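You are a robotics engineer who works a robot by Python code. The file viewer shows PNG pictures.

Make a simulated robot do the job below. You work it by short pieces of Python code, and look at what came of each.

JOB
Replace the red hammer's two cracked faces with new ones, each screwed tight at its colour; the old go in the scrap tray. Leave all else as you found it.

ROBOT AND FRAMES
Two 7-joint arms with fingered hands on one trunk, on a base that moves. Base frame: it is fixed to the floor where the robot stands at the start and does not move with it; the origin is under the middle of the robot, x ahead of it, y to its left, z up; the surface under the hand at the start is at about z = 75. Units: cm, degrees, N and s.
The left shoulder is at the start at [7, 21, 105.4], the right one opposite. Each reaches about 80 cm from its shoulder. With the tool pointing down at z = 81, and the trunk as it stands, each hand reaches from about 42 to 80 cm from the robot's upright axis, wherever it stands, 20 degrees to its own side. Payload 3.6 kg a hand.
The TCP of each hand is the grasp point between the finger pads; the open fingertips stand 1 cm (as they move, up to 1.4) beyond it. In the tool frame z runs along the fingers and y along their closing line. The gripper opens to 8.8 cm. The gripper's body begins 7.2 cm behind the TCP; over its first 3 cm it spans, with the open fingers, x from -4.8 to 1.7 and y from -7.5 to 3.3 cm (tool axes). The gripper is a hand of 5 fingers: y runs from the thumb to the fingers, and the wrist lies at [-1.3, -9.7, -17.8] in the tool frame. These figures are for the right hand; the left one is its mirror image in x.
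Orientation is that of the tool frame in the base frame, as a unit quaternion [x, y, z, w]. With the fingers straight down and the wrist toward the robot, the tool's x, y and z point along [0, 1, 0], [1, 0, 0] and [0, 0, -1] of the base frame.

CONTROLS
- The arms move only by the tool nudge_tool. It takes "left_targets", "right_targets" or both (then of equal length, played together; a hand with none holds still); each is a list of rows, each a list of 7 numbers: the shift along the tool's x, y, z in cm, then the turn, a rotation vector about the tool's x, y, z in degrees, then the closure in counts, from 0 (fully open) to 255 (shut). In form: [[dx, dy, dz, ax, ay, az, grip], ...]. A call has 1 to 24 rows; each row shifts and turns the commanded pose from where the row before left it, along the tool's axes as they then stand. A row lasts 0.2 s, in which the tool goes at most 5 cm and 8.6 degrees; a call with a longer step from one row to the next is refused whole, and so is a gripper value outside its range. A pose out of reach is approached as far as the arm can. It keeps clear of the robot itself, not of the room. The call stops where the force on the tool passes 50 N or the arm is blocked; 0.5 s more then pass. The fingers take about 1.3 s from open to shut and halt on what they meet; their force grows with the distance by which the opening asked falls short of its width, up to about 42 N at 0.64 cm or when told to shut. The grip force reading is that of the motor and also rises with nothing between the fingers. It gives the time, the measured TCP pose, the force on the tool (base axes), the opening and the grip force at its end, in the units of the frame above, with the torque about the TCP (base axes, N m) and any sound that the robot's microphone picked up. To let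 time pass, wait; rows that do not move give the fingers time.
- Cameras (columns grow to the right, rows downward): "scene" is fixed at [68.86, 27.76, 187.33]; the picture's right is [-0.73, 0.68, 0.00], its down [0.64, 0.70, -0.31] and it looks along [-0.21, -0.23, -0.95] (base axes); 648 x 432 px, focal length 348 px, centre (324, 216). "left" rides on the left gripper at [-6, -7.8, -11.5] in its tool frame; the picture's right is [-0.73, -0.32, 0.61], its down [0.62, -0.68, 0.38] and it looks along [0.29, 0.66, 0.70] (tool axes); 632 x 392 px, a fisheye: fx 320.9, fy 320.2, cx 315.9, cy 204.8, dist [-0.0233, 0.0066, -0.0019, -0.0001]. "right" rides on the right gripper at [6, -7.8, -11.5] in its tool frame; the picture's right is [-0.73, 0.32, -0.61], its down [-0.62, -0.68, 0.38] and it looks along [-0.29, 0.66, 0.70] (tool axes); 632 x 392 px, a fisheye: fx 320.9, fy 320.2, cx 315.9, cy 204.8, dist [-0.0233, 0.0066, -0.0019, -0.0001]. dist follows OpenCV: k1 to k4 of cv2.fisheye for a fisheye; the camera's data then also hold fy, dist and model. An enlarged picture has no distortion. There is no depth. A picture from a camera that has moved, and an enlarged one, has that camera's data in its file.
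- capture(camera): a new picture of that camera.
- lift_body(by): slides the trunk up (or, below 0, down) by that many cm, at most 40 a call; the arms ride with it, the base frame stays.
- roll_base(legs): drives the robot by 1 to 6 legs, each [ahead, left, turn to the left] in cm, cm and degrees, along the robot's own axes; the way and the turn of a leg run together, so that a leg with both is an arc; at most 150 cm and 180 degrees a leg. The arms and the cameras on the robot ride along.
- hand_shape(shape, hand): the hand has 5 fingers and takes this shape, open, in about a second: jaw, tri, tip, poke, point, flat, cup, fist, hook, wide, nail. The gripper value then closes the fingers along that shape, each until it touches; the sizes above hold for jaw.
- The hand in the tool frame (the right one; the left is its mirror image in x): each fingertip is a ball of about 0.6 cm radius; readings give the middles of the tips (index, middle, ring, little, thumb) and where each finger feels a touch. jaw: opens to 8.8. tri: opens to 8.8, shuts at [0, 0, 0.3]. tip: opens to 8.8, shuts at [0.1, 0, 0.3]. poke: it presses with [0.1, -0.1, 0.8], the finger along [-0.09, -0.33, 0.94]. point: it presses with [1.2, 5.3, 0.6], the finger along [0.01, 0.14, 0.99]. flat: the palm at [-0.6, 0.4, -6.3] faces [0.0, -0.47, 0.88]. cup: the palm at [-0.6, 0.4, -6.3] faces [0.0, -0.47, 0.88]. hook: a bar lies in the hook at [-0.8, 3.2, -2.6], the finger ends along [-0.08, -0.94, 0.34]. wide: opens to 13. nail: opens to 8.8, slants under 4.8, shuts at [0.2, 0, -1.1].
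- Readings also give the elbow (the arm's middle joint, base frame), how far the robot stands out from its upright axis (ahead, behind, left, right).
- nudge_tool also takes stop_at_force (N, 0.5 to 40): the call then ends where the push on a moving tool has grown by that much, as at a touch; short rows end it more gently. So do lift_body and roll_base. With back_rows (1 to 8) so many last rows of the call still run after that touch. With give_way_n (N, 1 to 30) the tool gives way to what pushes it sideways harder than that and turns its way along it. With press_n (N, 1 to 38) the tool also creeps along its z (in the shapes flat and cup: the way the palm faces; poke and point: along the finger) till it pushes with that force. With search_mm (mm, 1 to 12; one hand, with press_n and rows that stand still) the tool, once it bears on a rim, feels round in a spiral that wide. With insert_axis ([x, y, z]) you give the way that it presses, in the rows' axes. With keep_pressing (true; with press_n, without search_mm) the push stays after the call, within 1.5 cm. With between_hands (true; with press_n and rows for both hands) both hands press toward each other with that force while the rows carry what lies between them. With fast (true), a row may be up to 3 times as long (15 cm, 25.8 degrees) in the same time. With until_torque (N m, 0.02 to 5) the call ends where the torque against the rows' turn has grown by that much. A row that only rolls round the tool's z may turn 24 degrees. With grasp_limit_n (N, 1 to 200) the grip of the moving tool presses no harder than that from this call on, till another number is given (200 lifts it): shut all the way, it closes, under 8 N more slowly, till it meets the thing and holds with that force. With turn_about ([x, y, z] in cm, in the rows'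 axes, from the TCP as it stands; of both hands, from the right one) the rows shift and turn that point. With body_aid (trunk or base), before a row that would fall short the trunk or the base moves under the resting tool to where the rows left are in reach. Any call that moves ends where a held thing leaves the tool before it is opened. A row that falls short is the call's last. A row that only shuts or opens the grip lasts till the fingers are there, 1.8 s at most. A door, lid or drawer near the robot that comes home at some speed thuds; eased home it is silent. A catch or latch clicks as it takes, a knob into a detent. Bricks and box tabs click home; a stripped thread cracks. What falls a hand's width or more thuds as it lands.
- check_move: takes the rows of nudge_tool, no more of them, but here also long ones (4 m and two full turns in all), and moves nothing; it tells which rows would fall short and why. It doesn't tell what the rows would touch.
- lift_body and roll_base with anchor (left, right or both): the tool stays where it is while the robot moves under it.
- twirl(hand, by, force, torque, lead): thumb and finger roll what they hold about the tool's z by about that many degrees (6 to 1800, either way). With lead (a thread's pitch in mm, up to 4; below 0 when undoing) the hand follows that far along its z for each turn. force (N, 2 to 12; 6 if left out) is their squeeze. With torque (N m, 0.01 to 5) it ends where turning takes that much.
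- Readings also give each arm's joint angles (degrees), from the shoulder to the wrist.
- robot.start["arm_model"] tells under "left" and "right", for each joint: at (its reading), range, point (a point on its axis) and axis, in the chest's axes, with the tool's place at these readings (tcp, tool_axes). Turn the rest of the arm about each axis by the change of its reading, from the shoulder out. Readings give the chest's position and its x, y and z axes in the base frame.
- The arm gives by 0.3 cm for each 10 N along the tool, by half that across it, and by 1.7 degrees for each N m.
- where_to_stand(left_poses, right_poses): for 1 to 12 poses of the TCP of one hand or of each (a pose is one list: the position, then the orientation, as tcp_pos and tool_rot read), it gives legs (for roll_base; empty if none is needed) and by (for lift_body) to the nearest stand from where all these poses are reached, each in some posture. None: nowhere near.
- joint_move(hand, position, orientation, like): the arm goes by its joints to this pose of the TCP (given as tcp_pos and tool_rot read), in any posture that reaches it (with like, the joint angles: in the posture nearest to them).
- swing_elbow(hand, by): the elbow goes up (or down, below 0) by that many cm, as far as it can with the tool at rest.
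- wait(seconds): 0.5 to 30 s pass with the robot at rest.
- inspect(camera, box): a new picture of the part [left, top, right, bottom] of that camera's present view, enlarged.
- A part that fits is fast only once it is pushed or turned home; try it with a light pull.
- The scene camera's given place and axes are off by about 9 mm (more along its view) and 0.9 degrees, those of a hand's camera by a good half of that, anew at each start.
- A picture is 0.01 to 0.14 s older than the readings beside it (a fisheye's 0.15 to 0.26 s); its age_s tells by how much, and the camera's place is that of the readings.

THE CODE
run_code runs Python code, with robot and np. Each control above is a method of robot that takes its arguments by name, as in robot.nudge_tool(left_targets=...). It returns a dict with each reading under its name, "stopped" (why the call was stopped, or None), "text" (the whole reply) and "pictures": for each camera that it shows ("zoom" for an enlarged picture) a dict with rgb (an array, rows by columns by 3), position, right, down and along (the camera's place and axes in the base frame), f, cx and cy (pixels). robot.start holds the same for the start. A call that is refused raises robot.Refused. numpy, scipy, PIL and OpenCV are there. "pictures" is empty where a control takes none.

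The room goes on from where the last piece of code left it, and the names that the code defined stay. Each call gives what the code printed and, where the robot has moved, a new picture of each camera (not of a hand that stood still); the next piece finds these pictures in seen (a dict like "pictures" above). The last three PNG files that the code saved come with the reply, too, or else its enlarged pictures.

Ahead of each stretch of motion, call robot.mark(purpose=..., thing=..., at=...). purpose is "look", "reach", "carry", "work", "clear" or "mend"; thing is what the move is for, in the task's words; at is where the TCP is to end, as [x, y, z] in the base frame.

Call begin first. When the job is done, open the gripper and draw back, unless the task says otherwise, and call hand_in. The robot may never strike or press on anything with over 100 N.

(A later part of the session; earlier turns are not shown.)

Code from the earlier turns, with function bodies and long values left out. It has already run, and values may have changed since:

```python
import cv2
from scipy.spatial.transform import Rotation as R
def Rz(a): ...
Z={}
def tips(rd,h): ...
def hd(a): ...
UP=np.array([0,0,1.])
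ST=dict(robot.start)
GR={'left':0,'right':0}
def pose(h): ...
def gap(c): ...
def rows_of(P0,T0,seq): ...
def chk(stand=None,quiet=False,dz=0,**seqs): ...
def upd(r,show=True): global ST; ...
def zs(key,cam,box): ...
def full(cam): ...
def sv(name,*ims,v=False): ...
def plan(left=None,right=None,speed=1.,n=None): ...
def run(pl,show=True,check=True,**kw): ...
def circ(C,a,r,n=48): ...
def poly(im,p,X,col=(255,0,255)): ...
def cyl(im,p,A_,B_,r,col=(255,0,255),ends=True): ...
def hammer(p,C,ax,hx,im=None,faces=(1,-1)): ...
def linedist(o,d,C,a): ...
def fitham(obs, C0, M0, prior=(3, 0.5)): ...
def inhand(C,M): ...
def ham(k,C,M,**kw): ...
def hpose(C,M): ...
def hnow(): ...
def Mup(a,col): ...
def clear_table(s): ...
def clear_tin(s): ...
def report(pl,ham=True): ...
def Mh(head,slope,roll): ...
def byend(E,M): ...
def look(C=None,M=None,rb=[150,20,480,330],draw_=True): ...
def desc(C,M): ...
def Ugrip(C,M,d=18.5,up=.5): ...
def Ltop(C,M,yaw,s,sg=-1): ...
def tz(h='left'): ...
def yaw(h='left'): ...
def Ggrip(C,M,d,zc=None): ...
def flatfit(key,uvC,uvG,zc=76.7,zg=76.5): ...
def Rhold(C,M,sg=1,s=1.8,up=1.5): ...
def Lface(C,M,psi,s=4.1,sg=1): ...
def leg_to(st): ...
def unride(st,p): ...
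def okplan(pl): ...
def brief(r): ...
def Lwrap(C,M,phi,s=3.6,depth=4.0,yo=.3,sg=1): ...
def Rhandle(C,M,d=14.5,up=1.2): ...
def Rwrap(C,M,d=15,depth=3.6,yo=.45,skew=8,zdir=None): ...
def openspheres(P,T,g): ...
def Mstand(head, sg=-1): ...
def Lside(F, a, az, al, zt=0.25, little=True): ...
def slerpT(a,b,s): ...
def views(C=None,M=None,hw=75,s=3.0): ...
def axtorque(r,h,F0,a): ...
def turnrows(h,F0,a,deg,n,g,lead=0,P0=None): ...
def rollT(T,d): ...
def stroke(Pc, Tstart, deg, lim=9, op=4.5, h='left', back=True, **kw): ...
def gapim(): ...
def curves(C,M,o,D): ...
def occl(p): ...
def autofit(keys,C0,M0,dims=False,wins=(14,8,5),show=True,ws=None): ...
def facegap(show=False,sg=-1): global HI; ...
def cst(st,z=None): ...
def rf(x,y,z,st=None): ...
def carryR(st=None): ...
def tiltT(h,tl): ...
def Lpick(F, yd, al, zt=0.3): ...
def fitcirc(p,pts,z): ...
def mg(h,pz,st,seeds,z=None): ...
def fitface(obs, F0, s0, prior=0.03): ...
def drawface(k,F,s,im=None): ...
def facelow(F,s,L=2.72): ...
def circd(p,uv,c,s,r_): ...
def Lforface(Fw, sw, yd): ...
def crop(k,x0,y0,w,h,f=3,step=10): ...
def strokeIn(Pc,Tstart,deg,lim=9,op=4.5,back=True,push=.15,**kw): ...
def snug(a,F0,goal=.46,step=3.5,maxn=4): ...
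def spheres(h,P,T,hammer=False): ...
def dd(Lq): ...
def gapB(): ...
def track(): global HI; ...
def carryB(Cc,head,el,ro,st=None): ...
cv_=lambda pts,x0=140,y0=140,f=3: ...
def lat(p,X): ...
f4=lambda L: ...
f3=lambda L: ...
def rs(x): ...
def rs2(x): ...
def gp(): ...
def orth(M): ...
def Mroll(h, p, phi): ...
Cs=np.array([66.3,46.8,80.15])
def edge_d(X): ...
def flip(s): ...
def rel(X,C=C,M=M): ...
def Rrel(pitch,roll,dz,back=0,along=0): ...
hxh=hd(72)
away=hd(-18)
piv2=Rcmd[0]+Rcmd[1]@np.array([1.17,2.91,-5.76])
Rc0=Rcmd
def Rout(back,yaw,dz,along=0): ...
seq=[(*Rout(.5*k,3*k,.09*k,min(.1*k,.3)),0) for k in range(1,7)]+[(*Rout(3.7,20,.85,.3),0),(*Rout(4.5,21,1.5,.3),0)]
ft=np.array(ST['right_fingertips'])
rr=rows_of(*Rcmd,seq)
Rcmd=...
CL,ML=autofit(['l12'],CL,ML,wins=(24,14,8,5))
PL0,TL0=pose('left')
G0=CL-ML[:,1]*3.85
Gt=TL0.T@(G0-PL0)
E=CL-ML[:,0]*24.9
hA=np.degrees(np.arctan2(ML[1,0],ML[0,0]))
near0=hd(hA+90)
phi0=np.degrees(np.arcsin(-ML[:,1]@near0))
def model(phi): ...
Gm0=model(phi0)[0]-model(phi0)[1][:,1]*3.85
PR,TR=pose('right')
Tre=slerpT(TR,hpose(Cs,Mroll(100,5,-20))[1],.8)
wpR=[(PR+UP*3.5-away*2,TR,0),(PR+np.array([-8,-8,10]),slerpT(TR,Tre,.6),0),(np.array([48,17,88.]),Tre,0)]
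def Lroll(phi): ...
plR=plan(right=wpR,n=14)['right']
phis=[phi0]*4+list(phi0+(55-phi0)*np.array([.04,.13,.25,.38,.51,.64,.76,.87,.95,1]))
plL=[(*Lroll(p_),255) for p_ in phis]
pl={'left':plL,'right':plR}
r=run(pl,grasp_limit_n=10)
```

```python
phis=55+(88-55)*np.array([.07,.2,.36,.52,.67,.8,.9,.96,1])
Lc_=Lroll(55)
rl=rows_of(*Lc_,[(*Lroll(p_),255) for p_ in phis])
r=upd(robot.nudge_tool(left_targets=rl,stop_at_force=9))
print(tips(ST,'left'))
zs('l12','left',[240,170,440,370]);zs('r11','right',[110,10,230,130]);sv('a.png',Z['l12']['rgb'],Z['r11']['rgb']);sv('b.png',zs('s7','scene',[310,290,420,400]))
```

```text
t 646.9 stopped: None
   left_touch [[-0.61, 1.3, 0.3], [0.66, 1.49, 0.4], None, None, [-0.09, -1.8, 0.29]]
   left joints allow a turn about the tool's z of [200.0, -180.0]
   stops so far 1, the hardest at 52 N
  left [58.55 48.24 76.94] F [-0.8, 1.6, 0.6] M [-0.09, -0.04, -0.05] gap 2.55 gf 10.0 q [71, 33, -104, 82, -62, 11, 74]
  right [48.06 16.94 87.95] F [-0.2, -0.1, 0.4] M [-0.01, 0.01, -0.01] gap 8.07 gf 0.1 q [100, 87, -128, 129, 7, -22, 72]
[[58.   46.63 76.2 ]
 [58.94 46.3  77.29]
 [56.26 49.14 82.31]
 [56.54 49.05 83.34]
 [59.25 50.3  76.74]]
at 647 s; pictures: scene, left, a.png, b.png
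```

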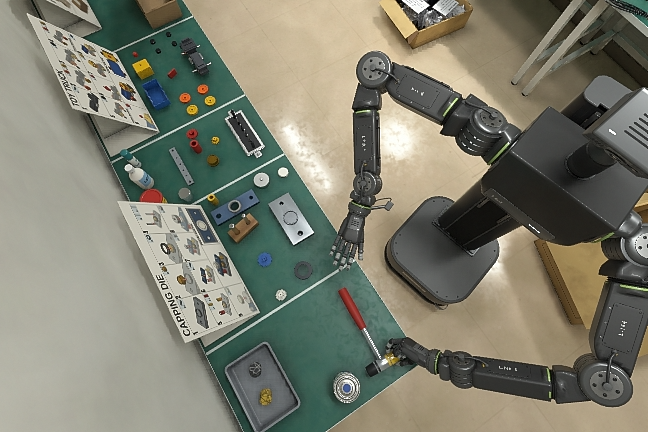

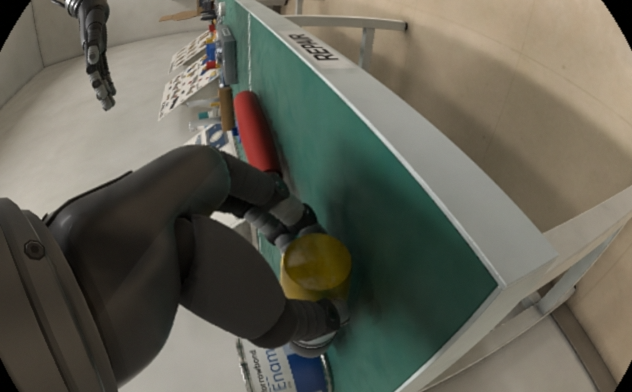

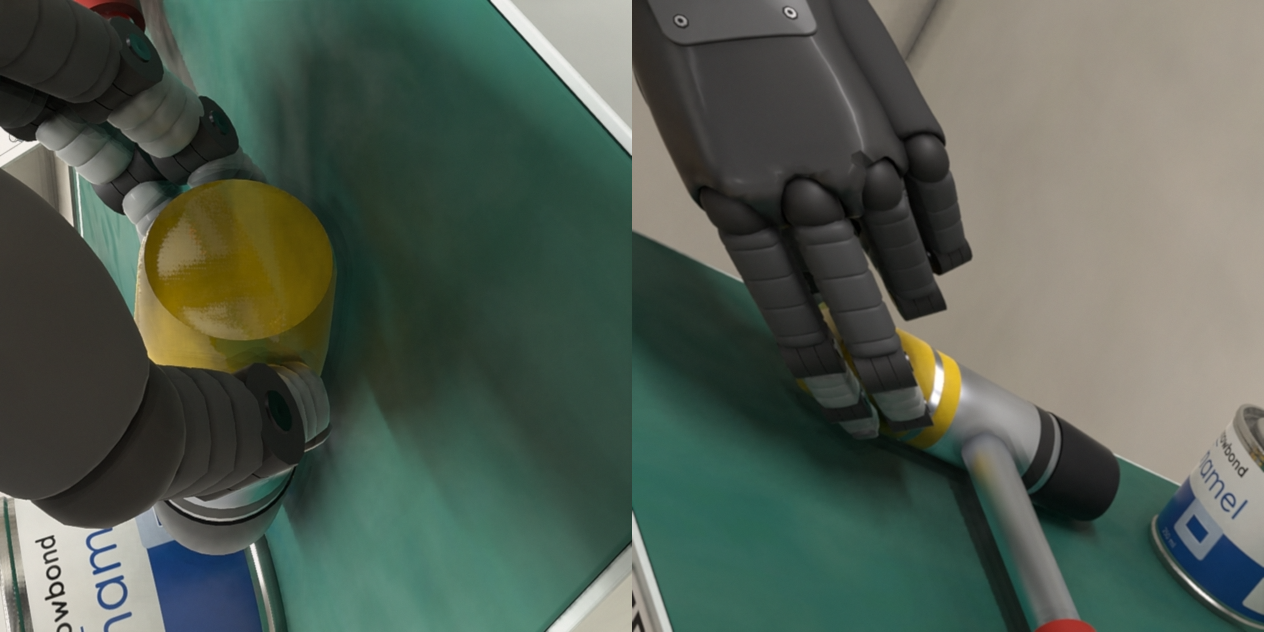

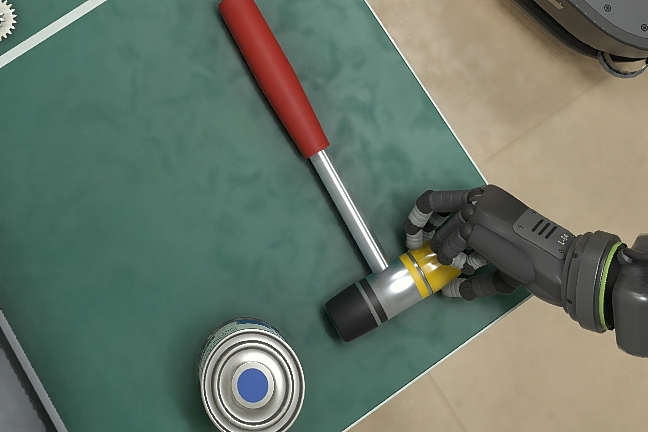

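```python
PL,TL=pose('left')
Pend=np.array([50,60,92.])
robot.mark(purpose='clear',thing='red hammer',at=[float(x) for x in Pend])
r=upd(robot.nudge_tool(left_targets=[[0,0,0,0,0,0,gap(6)]]),show=False);GR['left']=gap(6)
PL,TL=pose('left')
wp=[(PL-TL[:,2]*2.5+UP*2.5,TL,gap(6.5)),(PL-TL[:,2]*6+UP*6+np.array([0,2,0]),TL,gap(8)),(Pend,Rz(20)@TL,0)]
pl=plan(left=wp,n=10);print(okplan(pl))
r=run(pl)
sv('a.png',zs('s7','scene',[215,275,430,430]))
sv('b.png',zs('r11','right',[110,10,230,130]),full('left')['rgb'])
```

```text
every row is in reach
t 651.1 stopped: None
   left joints allow a turn about the tool's z of [0.0, -80.0]
   stops so far 1, the hardest at 52 N
  left [50.   60.08 91.98] F [0.2, 0.3, 0.6] M [-0.02, -0.02, -0.01] gap 8.34 gf 0.1 q [123, 52, -147, 125, 0, -16, 42]
  right [48.25 16.92 88.04] F [0.7, 0.4, 0.3] M [0.03, -0.02, 0.01] gap 8.07 gf 0.1 q [99, 87, -128, 129, 7, -22, 72]
at 651 s; pictures: scene, left, a.png, b.png
```

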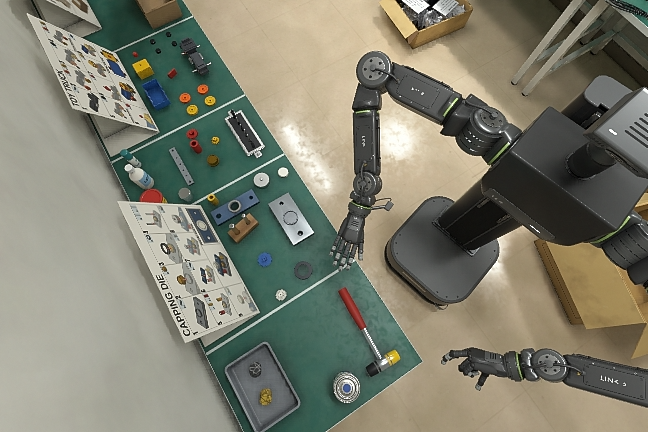

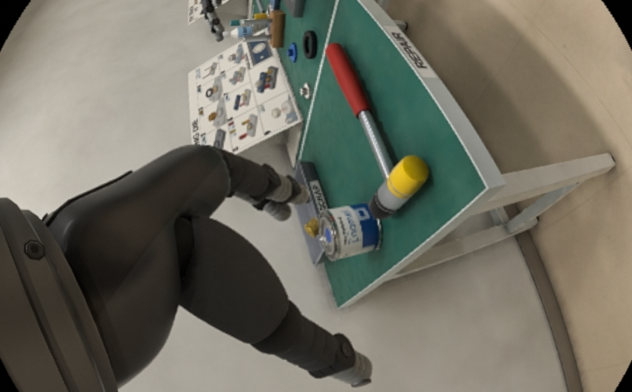

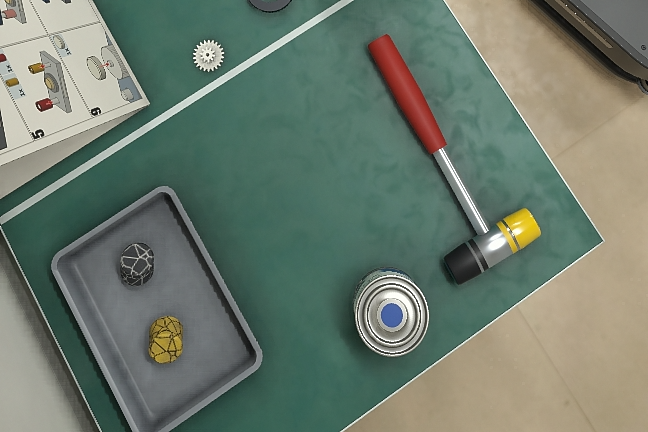

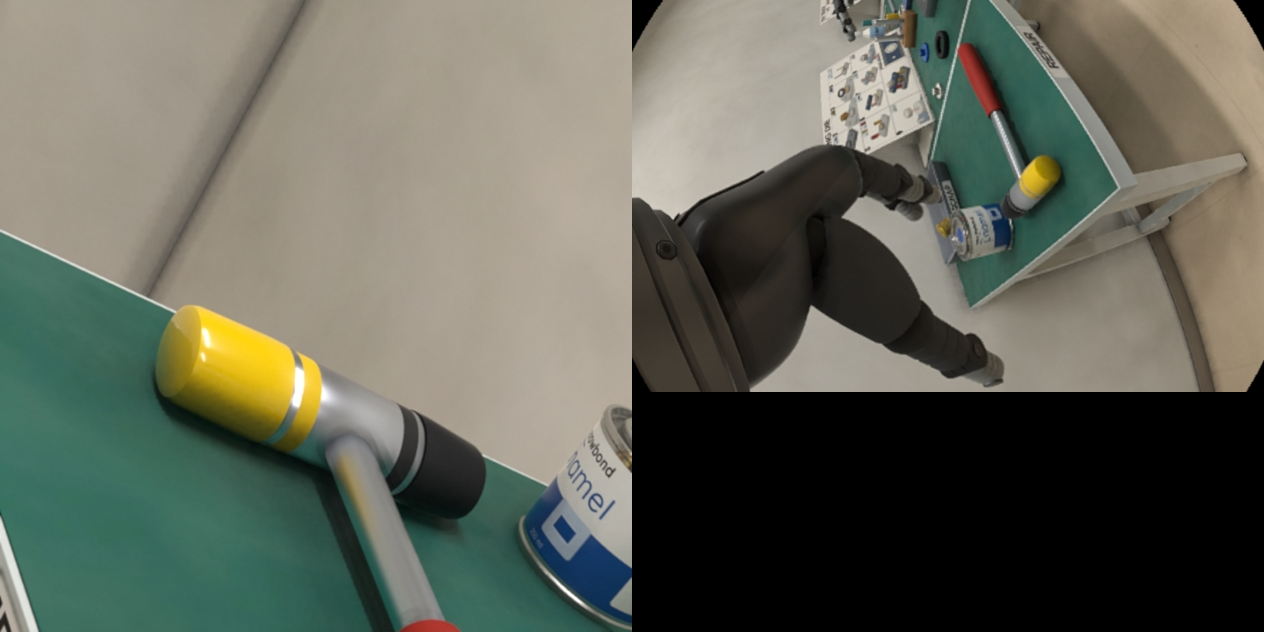

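```python
s0=robot.start['pictures']['scene'];s1=full('scene')
a,b=s0['rgb'],s1['rgb']
d=np.abs(a.astype(float)/a.mean()-b.astype(float)/b.mean()).max(2);d=np.clip(d*400,0,255).astype(np.uint8)
up=lambda im:cv2.resize(im[:,0:440],None,fx=1.6,fy=1.6,interpolation=cv2.INTER_CUBIC)
sv('a.png',up(a),up(b));sv('b.png',up(np.dstack([d]*3)))
sv('c.png',zs('s8','scene',[358,338,412,388]),zs('r11','right',[135,60,207,112]))
```

```text
at 651 s; pictures: a.png, b.png, c.png
```

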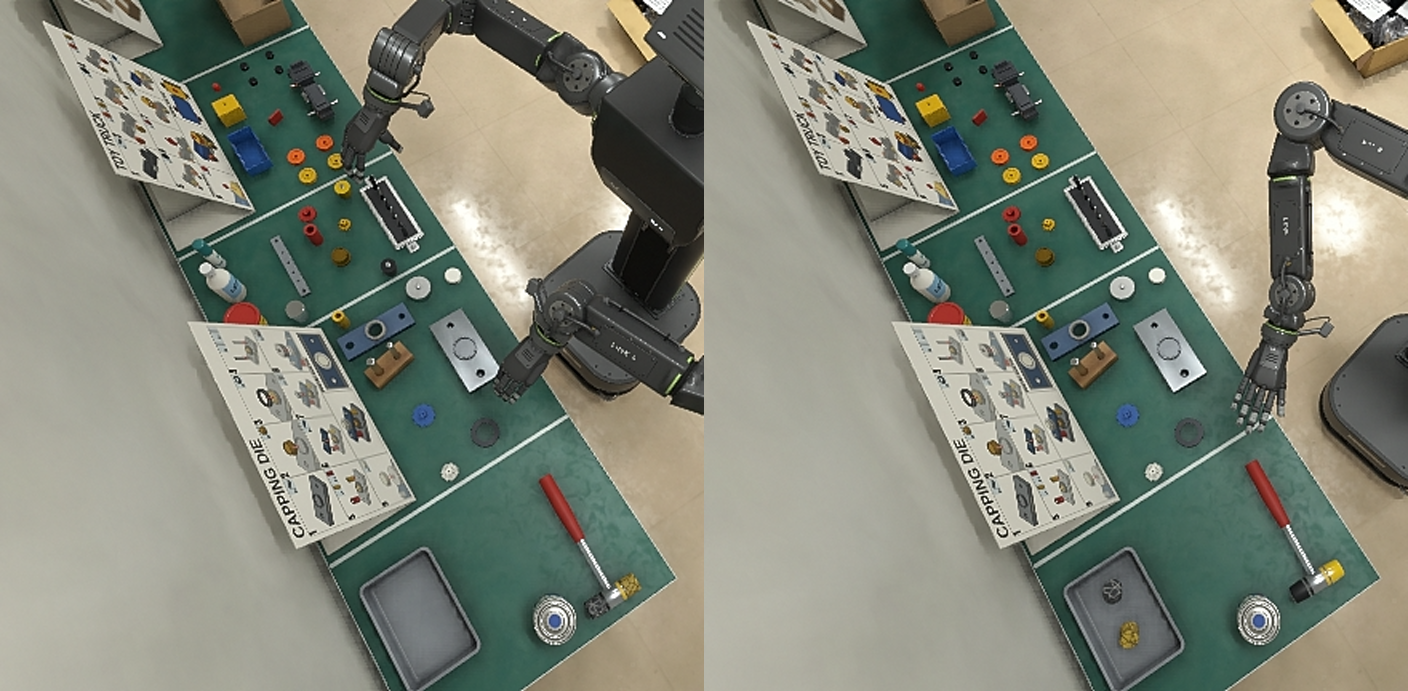

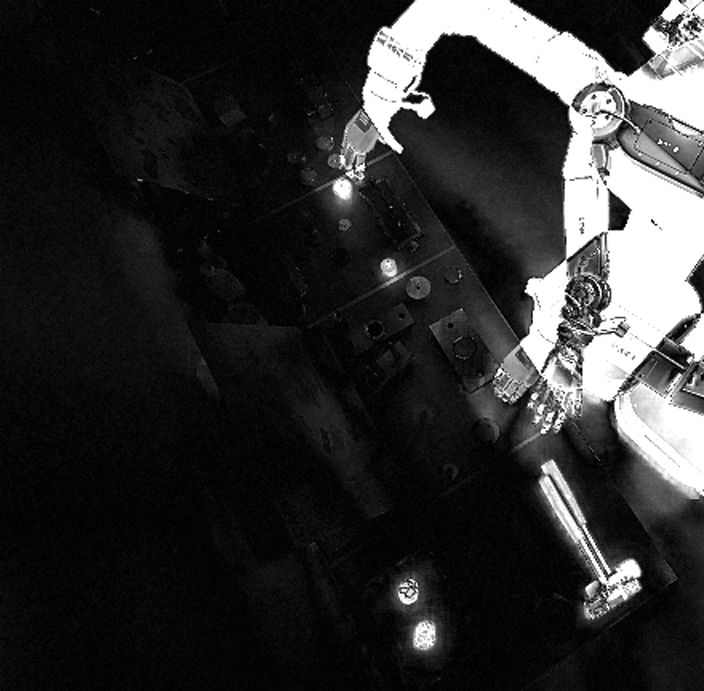

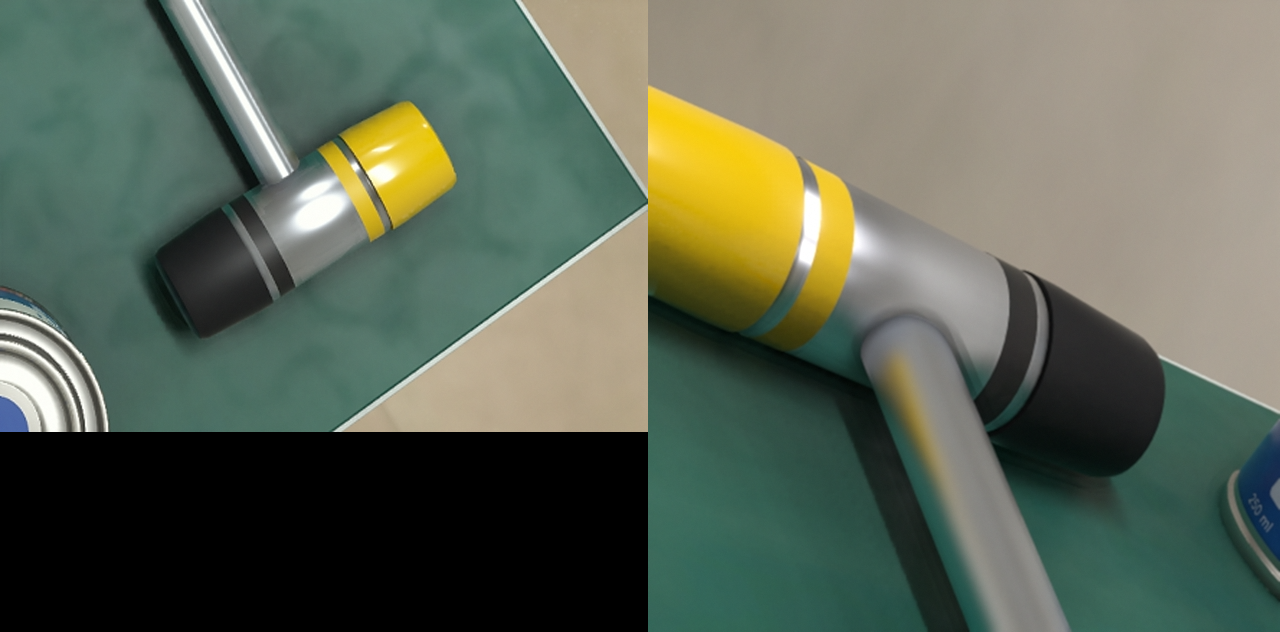

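Request:
hand_in()

```text
Handed in.
```

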